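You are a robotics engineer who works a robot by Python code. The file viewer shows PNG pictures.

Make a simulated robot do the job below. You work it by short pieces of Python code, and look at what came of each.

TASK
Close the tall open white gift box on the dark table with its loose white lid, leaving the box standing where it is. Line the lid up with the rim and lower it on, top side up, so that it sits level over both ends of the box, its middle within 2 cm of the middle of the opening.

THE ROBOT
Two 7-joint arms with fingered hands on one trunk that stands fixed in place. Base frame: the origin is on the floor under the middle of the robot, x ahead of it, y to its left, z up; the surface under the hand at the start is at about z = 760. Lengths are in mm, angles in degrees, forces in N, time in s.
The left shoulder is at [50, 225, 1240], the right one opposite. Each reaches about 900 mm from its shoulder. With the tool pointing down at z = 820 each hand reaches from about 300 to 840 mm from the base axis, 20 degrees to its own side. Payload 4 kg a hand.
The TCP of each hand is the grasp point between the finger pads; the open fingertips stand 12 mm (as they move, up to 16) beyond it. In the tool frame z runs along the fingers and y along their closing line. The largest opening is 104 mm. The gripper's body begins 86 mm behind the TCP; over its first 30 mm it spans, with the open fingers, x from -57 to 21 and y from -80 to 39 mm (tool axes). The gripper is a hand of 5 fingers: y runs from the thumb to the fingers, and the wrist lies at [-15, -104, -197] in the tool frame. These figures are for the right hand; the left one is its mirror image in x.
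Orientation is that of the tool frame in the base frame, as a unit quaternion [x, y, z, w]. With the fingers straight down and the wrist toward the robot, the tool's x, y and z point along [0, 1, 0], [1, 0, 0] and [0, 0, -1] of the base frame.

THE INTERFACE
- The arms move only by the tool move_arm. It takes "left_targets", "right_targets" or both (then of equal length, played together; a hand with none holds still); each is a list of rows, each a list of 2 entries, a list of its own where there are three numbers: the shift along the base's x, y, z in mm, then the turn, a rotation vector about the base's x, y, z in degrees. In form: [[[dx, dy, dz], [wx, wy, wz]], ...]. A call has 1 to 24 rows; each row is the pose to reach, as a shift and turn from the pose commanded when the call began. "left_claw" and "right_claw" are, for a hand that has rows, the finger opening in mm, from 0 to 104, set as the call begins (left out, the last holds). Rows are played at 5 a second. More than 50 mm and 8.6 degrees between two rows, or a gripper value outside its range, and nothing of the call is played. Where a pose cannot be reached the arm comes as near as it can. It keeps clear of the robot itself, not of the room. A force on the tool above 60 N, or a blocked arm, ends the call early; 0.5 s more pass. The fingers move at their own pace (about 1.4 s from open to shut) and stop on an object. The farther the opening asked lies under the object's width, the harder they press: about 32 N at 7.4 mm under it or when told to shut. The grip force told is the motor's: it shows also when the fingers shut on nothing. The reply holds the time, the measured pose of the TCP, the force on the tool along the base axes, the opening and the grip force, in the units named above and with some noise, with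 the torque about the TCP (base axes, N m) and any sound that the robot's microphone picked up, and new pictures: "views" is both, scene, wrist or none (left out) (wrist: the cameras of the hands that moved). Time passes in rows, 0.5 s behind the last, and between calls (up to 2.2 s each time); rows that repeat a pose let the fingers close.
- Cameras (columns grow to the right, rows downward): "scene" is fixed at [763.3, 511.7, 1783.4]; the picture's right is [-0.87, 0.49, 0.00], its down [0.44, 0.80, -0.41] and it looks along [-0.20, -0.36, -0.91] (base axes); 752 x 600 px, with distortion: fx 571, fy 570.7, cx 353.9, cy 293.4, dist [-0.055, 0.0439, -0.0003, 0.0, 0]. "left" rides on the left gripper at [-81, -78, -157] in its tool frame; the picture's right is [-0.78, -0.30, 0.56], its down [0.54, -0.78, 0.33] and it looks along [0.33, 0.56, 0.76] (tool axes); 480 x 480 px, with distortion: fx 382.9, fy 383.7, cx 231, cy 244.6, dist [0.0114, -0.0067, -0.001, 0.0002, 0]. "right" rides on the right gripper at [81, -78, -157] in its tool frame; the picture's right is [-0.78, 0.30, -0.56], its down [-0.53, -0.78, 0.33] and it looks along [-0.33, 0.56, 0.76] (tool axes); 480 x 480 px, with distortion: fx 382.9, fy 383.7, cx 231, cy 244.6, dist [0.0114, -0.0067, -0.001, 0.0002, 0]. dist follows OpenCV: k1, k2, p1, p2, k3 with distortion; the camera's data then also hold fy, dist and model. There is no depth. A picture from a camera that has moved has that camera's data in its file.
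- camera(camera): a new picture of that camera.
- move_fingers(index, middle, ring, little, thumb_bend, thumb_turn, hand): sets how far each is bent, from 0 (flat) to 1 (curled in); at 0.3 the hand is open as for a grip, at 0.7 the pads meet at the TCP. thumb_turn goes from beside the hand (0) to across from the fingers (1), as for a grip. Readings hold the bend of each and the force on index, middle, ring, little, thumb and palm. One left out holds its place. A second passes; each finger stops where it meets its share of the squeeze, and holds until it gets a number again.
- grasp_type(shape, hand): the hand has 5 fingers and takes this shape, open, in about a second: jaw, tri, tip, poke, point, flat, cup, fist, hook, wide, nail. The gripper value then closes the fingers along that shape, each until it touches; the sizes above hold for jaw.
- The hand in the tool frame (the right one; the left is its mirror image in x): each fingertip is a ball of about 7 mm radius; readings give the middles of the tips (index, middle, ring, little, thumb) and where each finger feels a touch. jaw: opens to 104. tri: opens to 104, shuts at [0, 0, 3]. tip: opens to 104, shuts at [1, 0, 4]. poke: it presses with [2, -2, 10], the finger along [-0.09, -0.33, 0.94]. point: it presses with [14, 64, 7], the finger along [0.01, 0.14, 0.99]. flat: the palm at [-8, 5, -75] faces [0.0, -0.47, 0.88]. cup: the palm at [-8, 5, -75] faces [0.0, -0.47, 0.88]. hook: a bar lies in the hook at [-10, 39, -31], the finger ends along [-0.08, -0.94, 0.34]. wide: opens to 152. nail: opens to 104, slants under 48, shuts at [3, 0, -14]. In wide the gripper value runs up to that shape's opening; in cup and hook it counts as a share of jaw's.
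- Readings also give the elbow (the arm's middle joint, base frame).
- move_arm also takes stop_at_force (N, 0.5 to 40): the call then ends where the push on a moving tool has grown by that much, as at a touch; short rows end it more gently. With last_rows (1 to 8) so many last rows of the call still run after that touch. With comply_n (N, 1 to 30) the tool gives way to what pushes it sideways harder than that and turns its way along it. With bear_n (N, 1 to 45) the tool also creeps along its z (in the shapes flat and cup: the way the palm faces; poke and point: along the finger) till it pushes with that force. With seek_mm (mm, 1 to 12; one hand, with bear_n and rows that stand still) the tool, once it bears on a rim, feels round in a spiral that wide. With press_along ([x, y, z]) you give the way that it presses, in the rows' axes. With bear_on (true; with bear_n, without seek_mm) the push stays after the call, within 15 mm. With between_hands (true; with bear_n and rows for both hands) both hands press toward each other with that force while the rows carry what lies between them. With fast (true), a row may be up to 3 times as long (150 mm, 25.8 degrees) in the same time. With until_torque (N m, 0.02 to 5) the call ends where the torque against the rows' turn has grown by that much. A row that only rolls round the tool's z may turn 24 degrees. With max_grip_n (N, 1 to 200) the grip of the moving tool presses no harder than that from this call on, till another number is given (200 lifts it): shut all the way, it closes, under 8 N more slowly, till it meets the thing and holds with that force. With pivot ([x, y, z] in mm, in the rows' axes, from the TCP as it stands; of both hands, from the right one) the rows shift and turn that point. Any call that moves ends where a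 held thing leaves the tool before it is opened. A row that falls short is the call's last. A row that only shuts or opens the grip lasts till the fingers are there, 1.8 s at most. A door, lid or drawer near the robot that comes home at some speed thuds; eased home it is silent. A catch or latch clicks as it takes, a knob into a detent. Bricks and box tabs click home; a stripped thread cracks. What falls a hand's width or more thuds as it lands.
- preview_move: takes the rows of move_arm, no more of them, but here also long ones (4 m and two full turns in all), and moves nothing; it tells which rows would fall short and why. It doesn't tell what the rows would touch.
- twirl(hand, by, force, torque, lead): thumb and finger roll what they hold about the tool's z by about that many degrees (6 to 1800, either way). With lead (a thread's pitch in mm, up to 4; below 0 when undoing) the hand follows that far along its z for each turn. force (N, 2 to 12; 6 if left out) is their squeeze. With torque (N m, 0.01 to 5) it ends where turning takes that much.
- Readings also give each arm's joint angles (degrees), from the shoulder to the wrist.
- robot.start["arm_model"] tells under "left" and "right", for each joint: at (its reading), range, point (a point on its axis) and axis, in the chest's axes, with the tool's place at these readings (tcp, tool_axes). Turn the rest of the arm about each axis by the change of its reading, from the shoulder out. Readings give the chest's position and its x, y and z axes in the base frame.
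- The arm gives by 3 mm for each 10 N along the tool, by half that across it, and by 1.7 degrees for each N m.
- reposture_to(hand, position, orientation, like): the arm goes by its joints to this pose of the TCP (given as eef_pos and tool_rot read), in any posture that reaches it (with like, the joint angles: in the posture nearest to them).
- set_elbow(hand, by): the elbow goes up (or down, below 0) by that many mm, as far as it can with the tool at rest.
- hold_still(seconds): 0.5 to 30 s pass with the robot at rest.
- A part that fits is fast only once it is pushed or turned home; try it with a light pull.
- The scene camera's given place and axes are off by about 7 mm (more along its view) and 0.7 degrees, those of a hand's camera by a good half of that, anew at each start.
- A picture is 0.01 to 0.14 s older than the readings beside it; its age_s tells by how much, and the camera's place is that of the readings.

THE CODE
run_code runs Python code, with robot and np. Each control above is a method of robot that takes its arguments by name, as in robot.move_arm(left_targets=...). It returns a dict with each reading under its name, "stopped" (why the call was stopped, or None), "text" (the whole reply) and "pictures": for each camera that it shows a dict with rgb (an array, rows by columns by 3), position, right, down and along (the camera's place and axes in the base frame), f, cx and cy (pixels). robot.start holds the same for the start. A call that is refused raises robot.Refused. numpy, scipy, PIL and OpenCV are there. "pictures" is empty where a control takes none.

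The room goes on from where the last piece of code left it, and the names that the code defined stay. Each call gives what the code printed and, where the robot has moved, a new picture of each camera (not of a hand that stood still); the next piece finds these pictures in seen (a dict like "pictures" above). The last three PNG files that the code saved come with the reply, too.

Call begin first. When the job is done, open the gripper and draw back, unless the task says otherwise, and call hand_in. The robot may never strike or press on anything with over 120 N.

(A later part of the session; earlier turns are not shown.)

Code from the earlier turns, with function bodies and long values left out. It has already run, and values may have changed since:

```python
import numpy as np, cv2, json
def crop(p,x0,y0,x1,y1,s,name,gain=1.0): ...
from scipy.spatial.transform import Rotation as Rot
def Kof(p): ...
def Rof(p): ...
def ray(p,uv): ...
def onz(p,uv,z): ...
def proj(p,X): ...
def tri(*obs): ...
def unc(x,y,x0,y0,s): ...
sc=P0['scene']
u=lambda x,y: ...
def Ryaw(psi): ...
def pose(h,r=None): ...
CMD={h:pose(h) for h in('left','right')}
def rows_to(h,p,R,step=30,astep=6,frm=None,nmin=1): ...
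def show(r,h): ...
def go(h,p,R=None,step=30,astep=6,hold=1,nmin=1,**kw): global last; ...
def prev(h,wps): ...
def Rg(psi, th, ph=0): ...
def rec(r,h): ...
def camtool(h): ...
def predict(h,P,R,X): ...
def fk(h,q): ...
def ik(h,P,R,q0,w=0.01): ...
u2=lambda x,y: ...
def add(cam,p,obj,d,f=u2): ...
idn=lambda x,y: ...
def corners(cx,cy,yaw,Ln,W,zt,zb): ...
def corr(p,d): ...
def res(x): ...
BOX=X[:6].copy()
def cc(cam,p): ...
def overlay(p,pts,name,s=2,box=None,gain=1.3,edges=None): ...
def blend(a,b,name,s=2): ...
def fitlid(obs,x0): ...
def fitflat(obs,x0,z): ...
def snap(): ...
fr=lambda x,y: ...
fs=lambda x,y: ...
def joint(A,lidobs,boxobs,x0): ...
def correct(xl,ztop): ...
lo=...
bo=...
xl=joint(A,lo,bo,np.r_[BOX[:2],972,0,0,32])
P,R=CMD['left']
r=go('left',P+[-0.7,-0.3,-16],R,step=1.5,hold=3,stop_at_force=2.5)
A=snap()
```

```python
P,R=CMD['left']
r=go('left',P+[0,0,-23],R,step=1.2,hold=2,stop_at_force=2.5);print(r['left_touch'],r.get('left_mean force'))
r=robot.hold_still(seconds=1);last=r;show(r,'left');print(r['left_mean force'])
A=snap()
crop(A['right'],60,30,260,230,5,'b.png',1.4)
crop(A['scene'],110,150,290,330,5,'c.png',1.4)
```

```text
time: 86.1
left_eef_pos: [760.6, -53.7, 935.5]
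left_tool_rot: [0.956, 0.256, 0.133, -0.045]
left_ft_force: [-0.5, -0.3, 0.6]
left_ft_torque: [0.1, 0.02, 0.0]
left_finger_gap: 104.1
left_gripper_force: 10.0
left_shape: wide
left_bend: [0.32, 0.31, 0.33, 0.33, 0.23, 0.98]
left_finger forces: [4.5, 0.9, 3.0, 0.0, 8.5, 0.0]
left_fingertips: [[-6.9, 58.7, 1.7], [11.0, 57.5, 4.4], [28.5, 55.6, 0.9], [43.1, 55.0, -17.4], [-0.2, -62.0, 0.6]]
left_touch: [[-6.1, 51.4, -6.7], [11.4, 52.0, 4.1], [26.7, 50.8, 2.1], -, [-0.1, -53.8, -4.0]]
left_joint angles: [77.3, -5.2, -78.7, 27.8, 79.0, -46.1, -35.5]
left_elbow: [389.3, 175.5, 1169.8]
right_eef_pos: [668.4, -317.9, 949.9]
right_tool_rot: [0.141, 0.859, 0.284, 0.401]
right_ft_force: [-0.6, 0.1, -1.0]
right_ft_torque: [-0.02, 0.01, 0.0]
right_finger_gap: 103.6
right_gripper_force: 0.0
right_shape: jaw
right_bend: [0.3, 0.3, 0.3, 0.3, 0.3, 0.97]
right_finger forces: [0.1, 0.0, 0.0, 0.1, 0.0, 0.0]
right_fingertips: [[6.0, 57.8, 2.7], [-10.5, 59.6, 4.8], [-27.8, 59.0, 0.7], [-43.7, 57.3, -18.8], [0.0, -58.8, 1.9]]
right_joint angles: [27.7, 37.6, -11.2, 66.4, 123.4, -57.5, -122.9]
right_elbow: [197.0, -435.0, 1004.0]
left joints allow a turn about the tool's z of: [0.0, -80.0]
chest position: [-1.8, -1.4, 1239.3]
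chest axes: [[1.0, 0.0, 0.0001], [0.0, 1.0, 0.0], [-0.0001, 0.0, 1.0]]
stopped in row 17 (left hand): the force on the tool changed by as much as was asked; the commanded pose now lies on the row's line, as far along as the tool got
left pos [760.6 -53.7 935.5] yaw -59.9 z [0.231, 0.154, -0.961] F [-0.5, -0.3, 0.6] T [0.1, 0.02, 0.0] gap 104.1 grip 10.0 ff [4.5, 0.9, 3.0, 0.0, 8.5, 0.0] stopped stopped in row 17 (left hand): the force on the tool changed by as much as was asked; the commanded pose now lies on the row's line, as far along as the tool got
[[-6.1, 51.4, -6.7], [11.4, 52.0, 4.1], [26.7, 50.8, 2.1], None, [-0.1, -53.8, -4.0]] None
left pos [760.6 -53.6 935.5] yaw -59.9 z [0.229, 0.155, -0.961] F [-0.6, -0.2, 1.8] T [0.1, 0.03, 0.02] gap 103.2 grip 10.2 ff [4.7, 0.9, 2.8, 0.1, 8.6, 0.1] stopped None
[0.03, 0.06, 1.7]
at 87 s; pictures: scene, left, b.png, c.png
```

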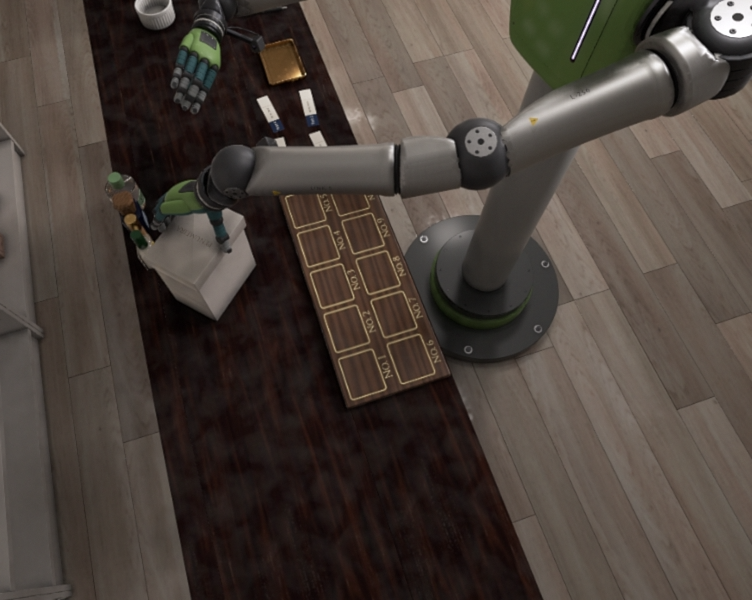

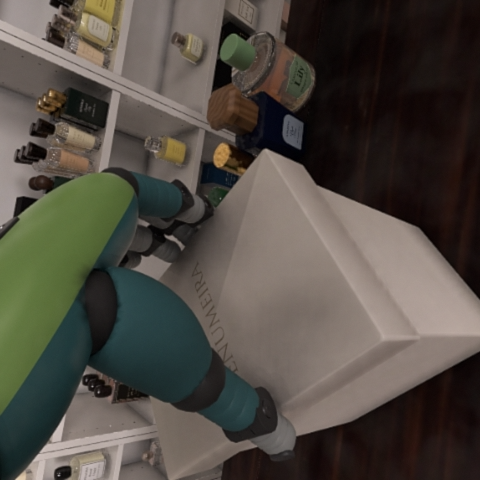

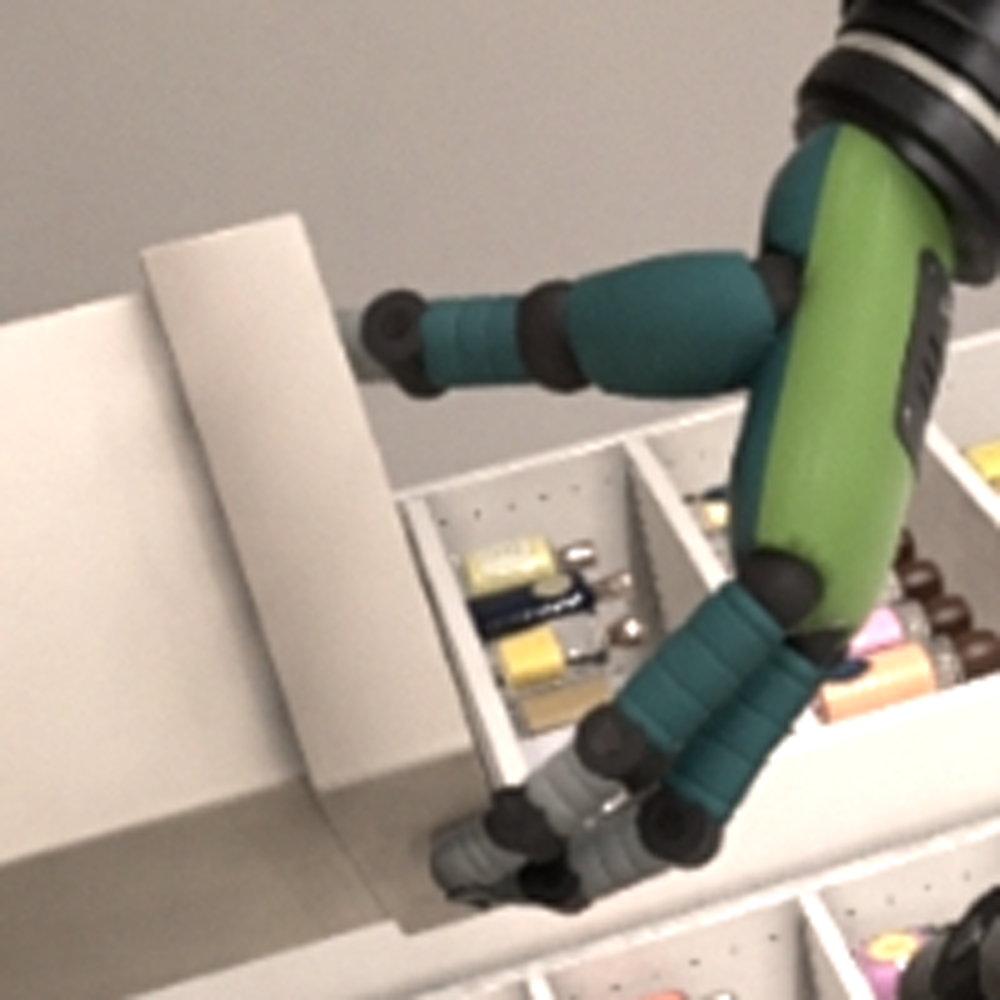

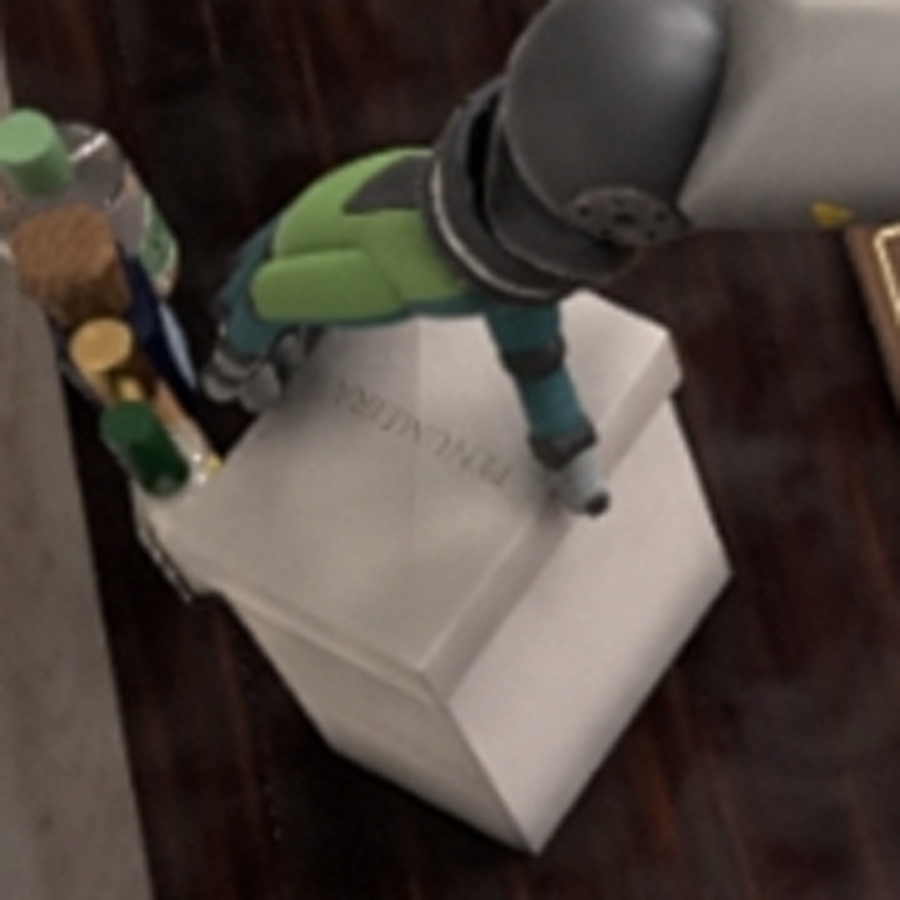

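```python
r=go('left',*CMD['left'],hold=6,left_claw=135)
P,R=CMD['left']
assert max(r['left_finger forces'])<0.6
r=go('left',P+[0,0,35],R,step=5,hold=1,stop_at_force=4)
r=go('left',P+[0,0,90],R,step=15,hold=2)
A=snap()
crop(A['right'],60,30,260,230,5,'b.png',1.4)
crop(A['left'],0,0,480,480,2,'a.png',1.4)
```

```text
left pos [760.8 -53.7 935. ] yaw -59.8 z [0.23, 0.152, -0.961] F [-0.3, 0.4, -0.4] T [0.03, 0.01, 0.01] gap 134.8 grip 0.1 ff [0.0, 0.0, 0.0, 0.0, 0.0, 0.1] stopped None
left pos [761.5 -52.3 968.5] yaw -59.9 z [0.23, 0.152, -0.961] F [-0.4, -0.7, -0.6] T [-0.02, 0.01, -0.02] gap 134.8 grip 0.0 ff [0.0, 0.1, 0.0, 0.0, 0.0, 0.1] stopped None
left pos [ 761.6  -54.9 1026. ] yaw -59.9 z [0.23, 0.154, -0.961] F [-1.0, 0.0, 0.3] T [0.03, -0.04, 0.01] gap 134.8 grip 0.0 ff [0.1, 0.0, 0.1, 0.0, 0.1, 0.0] stopped None
at 93 s; pictures: scene, left, b.png, a.png
```

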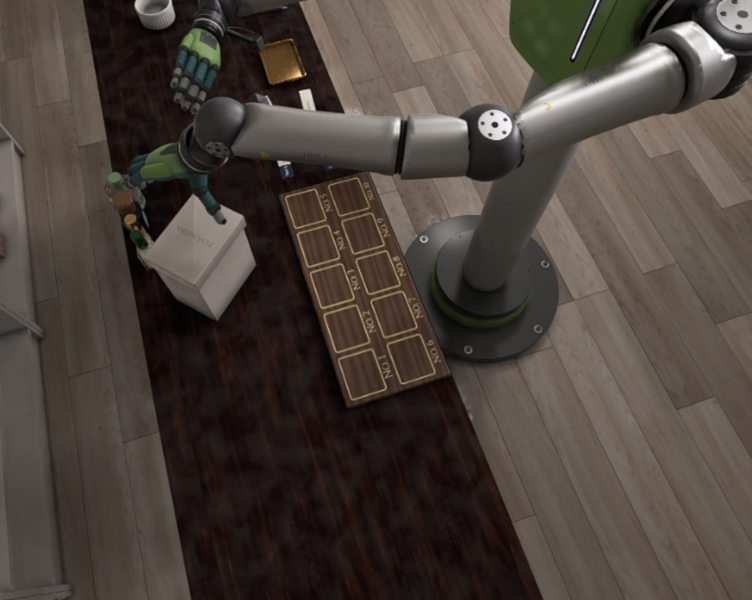

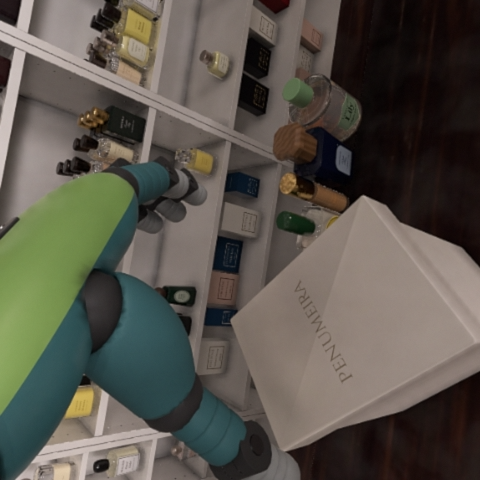

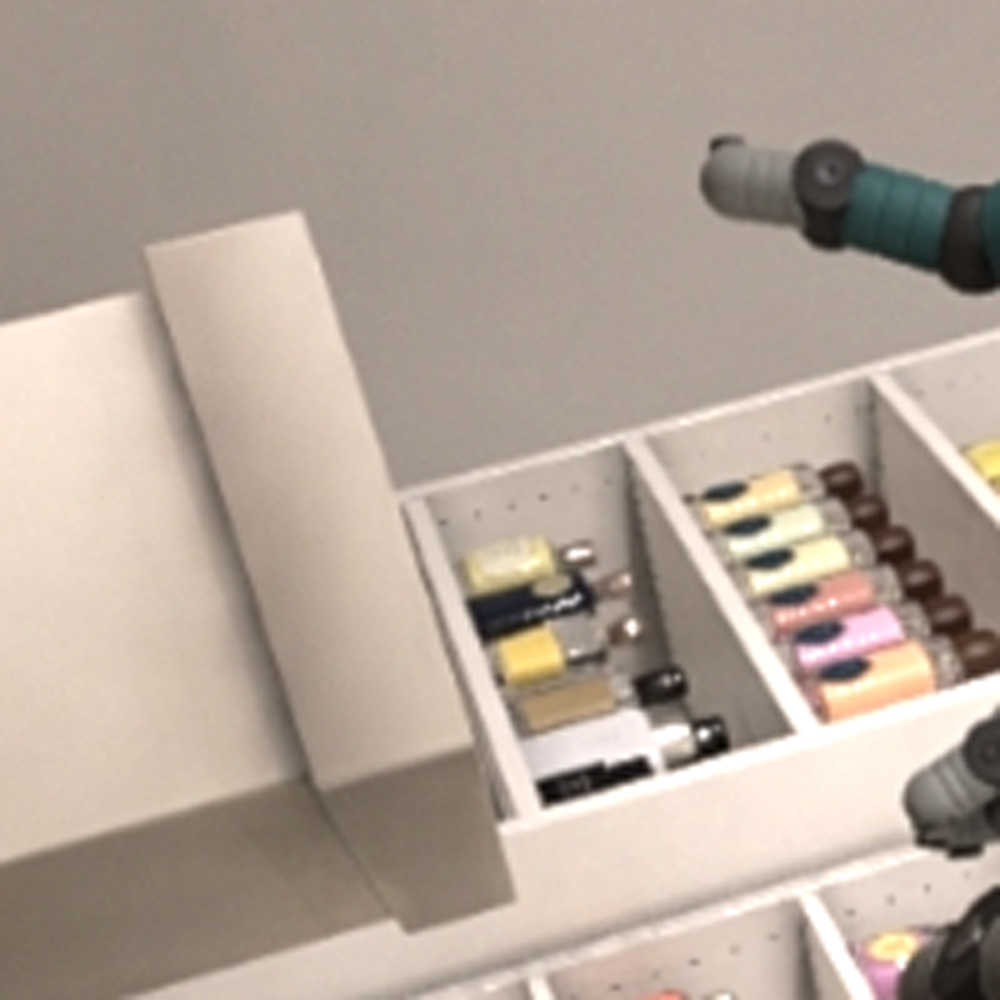

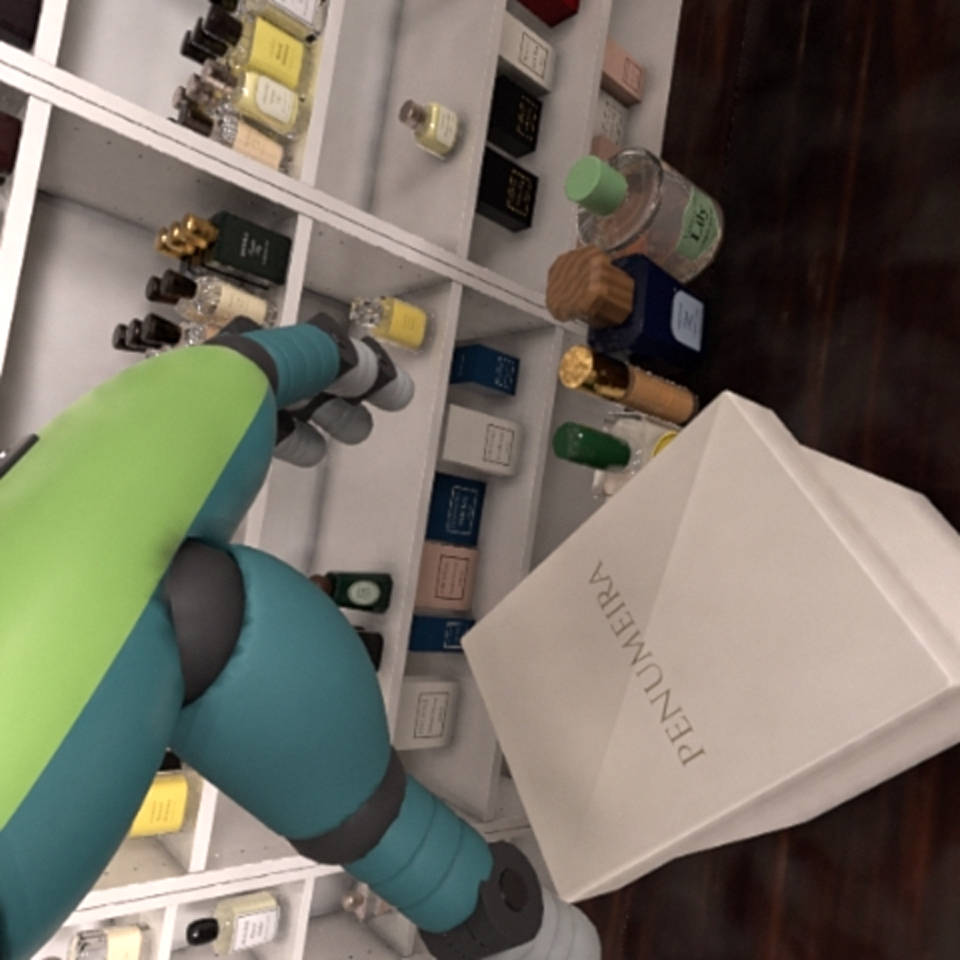

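```python
A_rel=A
r=go('left',[640,160,1070],Rg(-52,10),step=25,hold=3)
A=snap()
crop(A['left'],0,0,480,480,2,'a.png',1.4)
crop(A['scene'],110,150,290,330,5,'c.png',1.4)
```

```text
left pos [ 641.4  161.3 1069.1] yaw -52.0 z [0.141, 0.099, -0.985] F [0.9, -0.8, -0.9] T [-0.02, 0.0, 0.02] gap 134.8 grip 0.1 ff [0.0, 0.1, 0.0, 0.1, 0.1, 0.0] stopped None
at 95 s; pictures: scene, left, a.png, c.png
```

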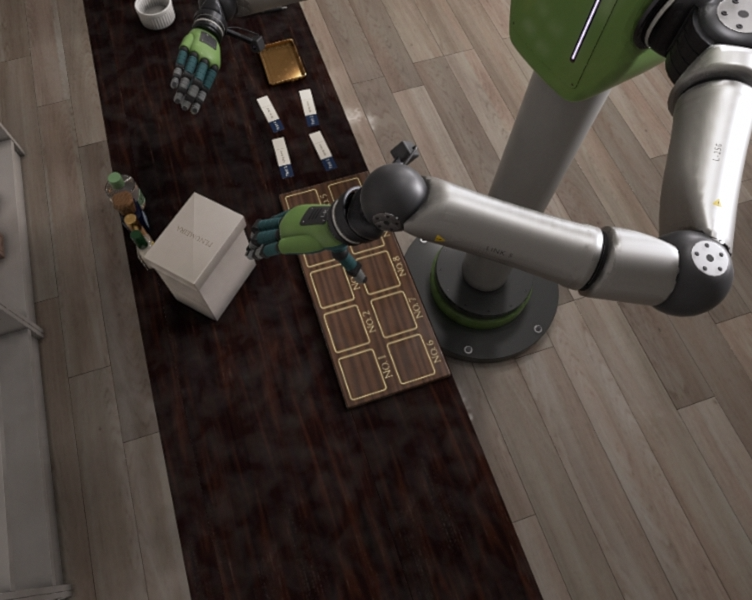

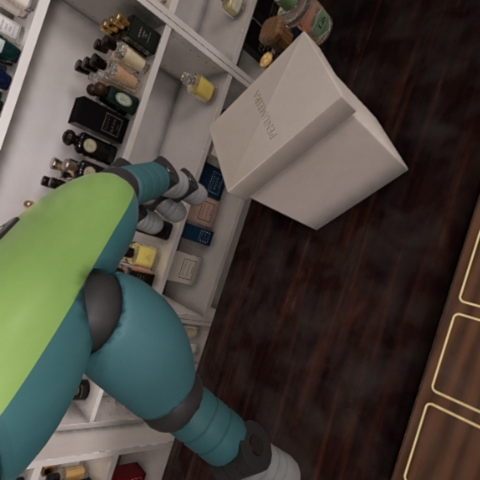

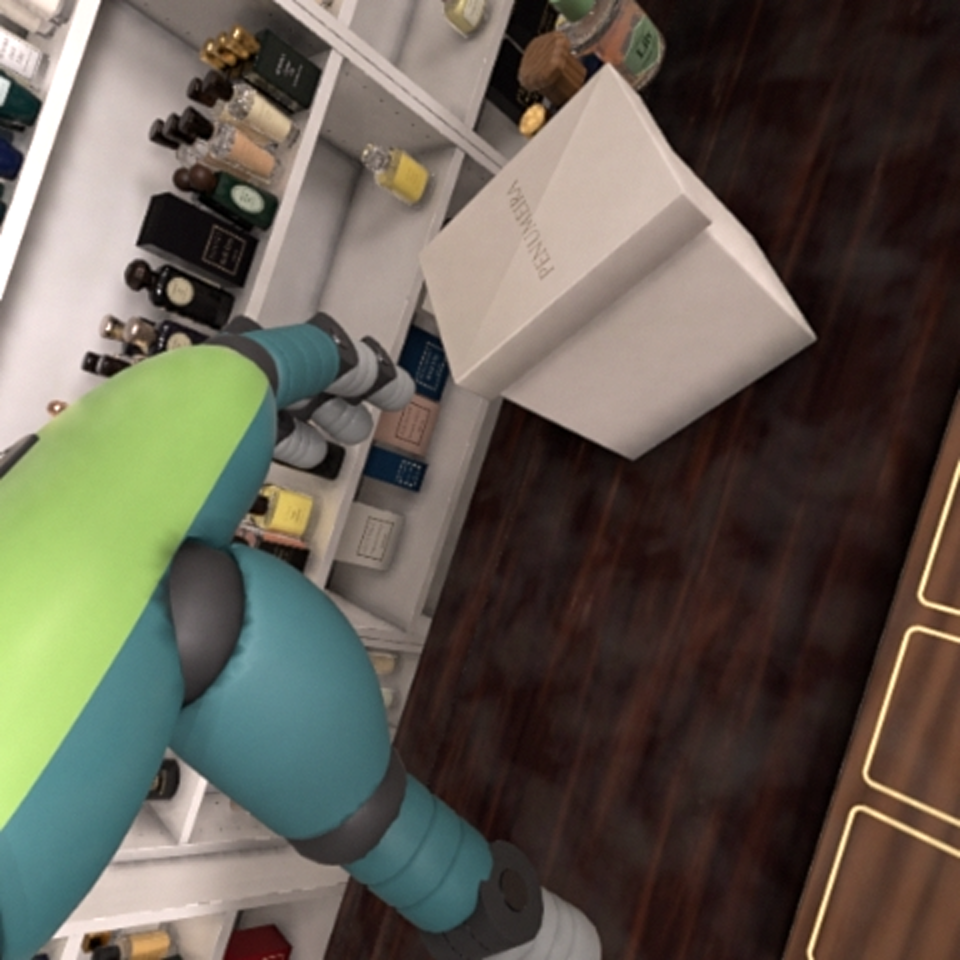

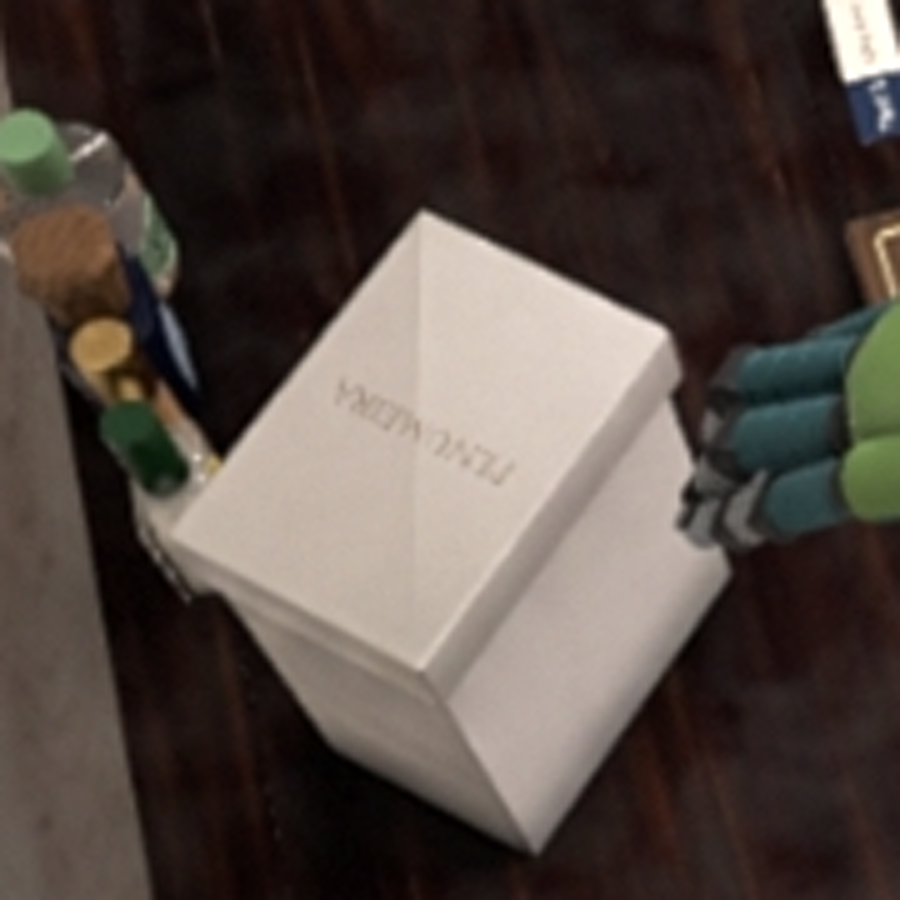

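```python
lo={'left':{0:(608,62),1:(682,194),2:(456,382),3:(419,256),5:(712,222),6:(489,400)},'right':{1:(301,209),5:(144,249),0:(473,746),4:(322,792),7:(408,933),3:(515,901)},'scene':{0:(423,207),1:(668,331),5:(683,379),2:(424,673),3:(171,537)}}
bo={'left':{5:(817,338),6:(633,460),4:(752,235)},'scene':{5:(732,574),6:(537,857),7:(332,748)}}
xl=joint(A,lo,bo,np.r_[BOX[:2],940,0,0,32])
print('offset from opening middle',xl[:2]-BOX[:2],'yaw diff',xl[5]-BOX[2])
r=go('left',[520,380,1080],Rg(-25,5),step=30,hold=2,left_claw=150)
P,R=CMD['right']
r=go('right',P+[-100,-70,90],R,step=25,hold=2)
sf=robot.camera(camera='scene')['pictures']['scene']
blend(sc,sf,'a.png',s=2)
```

```text
lid [769.87 -47.31 938.99  -0.1   -0.06  32.23] sd [0.58 0.77 1.05 0.26 0.22 0.18]
[-0.16  0.17  0.93 -1.64 -0.39  1.48 -1.    0.07  1.12 -0.01  0.88  0.88 -0.79  0.05 -0.05 -0.75 -0.81  0.25  0.43  0.61 -0.74  0.12  1.82 -0.6
 -1.74 -0.46 -0.76  0.52  1.01 -0.22  0.26  1.53  0.86 -0.24  0.63 -1.56 -1.57  0.01 -1.99  0.59 -0.1   0.02 -0.01 -0.39  2.02 -0.02]
[[ 0.86  0.39 -1.12 -0.08 -0.06 -0.13]
 [-0.43 -0.6  -0.61 -0.02 -0.03 -0.05]
 [-0.74  0.01 -0.59  0.04  0.03 -0.12]]
lid bottom corners in box frame (u,v,dz)
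 [[-75.21 -53.2  -26.56]
 [-75.3   51.8  -26.74]
 [ 74.9   51.93 -26.59]
 [ 74.99 -53.07 -26.4 ]] half box [69.79 47.73]
offset from opening middle [ 0.15 -0.59] yaw diff 0.0494886198825526
left pos [ 519.9  379.3 1079.6] yaw -24.9 z [0.041, 0.073, -0.996] F [-0.2, 0.7, -0.1] T [0.03, 0.02, -0.01] gap 150.9 grip 0.0 ff [0.0, 0.0, 0.1, 0.1, 0.0, 0.1] stopped None
right pos [ 568.3 -387.  1041.8] yaw 89.0 z [0.77, 0.375, -0.517] F [-0.6, 0.4, 0.2] T [-0.02, -0.01, -0.01] gap 103.6 grip 0.1 ff [0.1, 0.0, 0.0, 0.0, 0.0, 0.0] stopped None
at 100 s; pictures: scene, right, left, a.png
```

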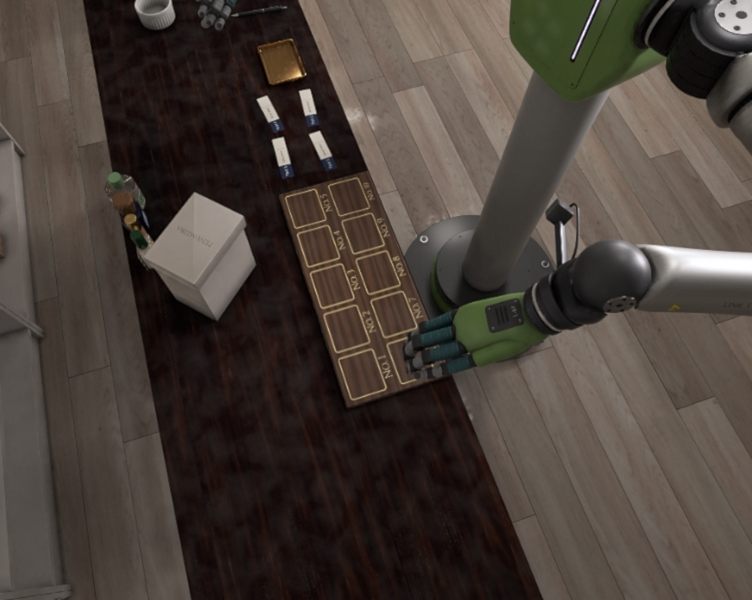

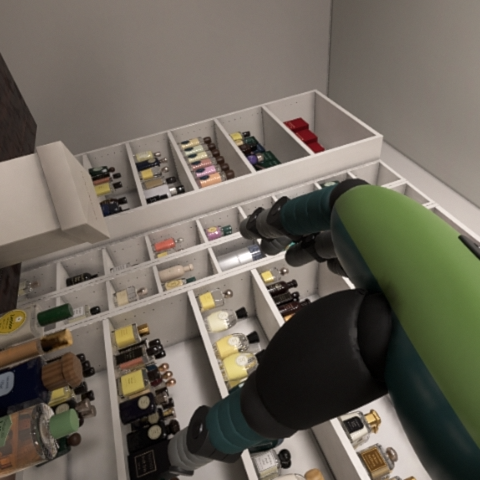

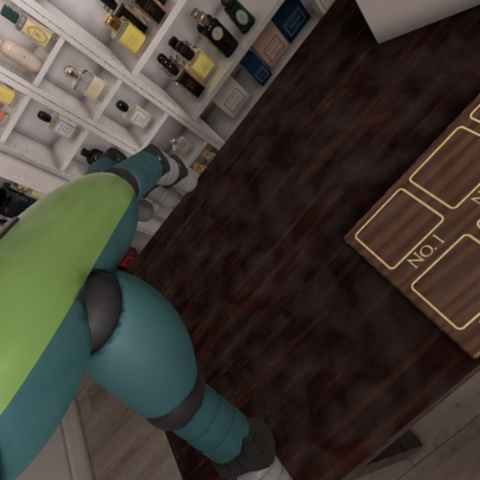

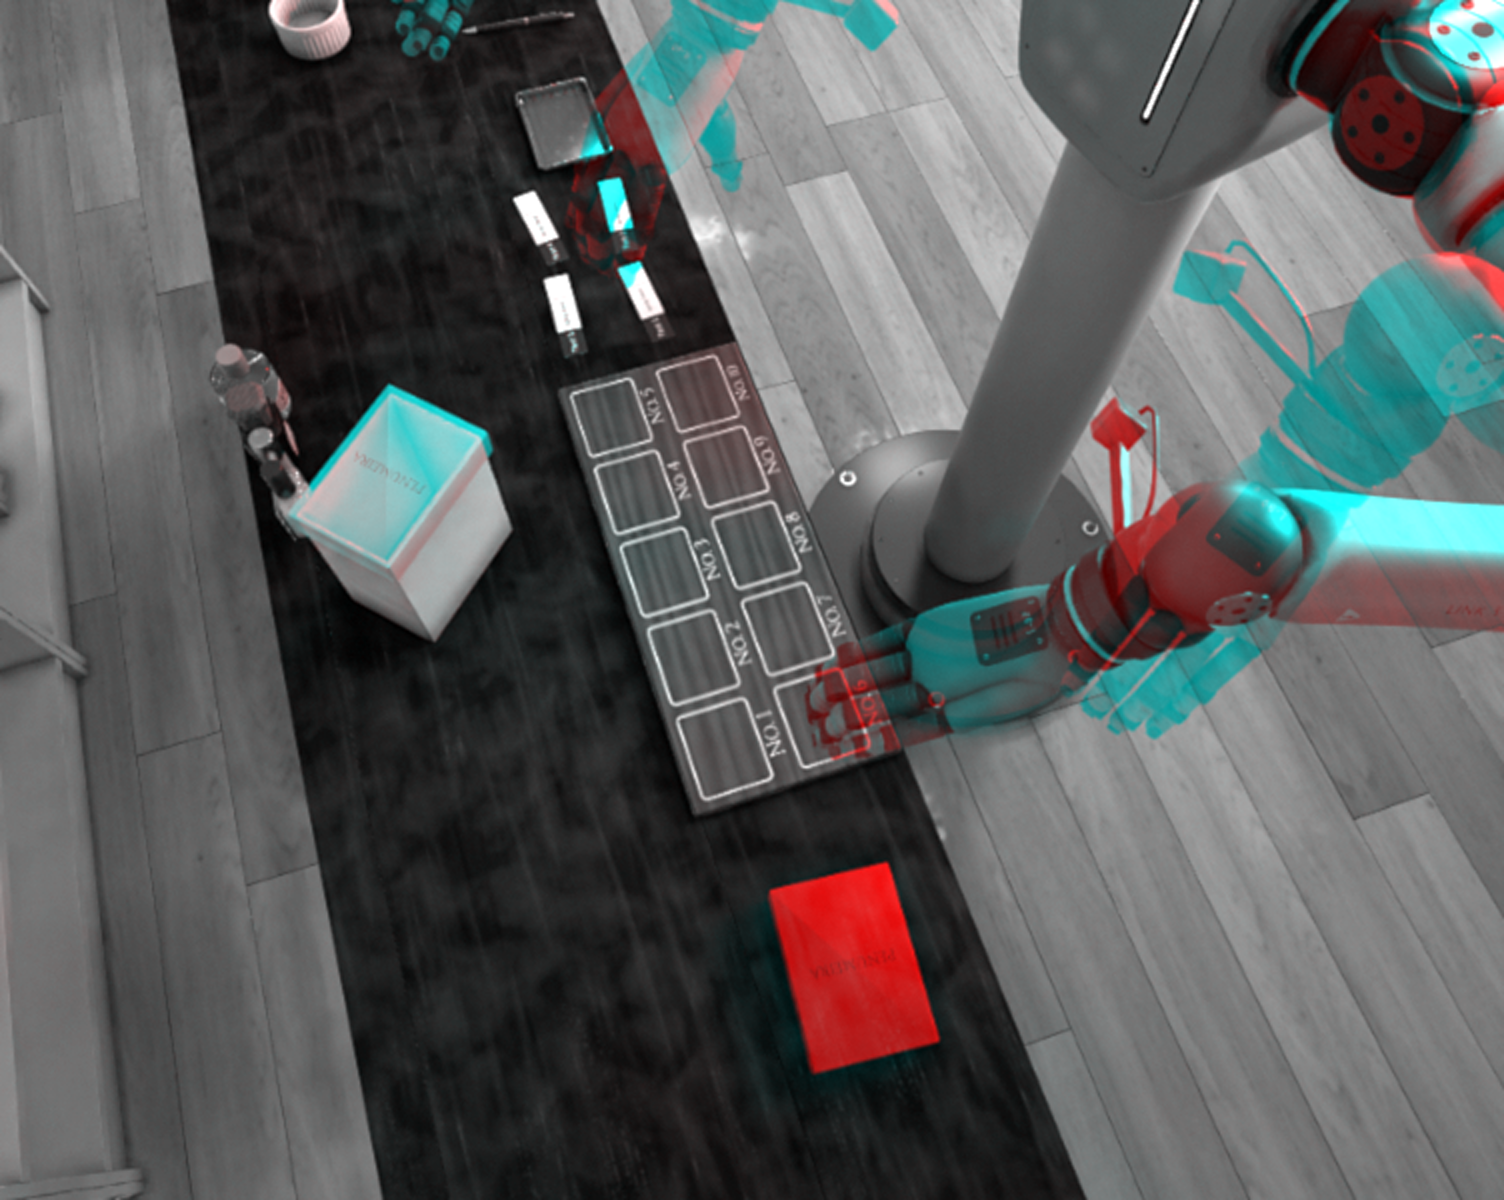

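Request:
hand_in()

```text
Handed in.
```

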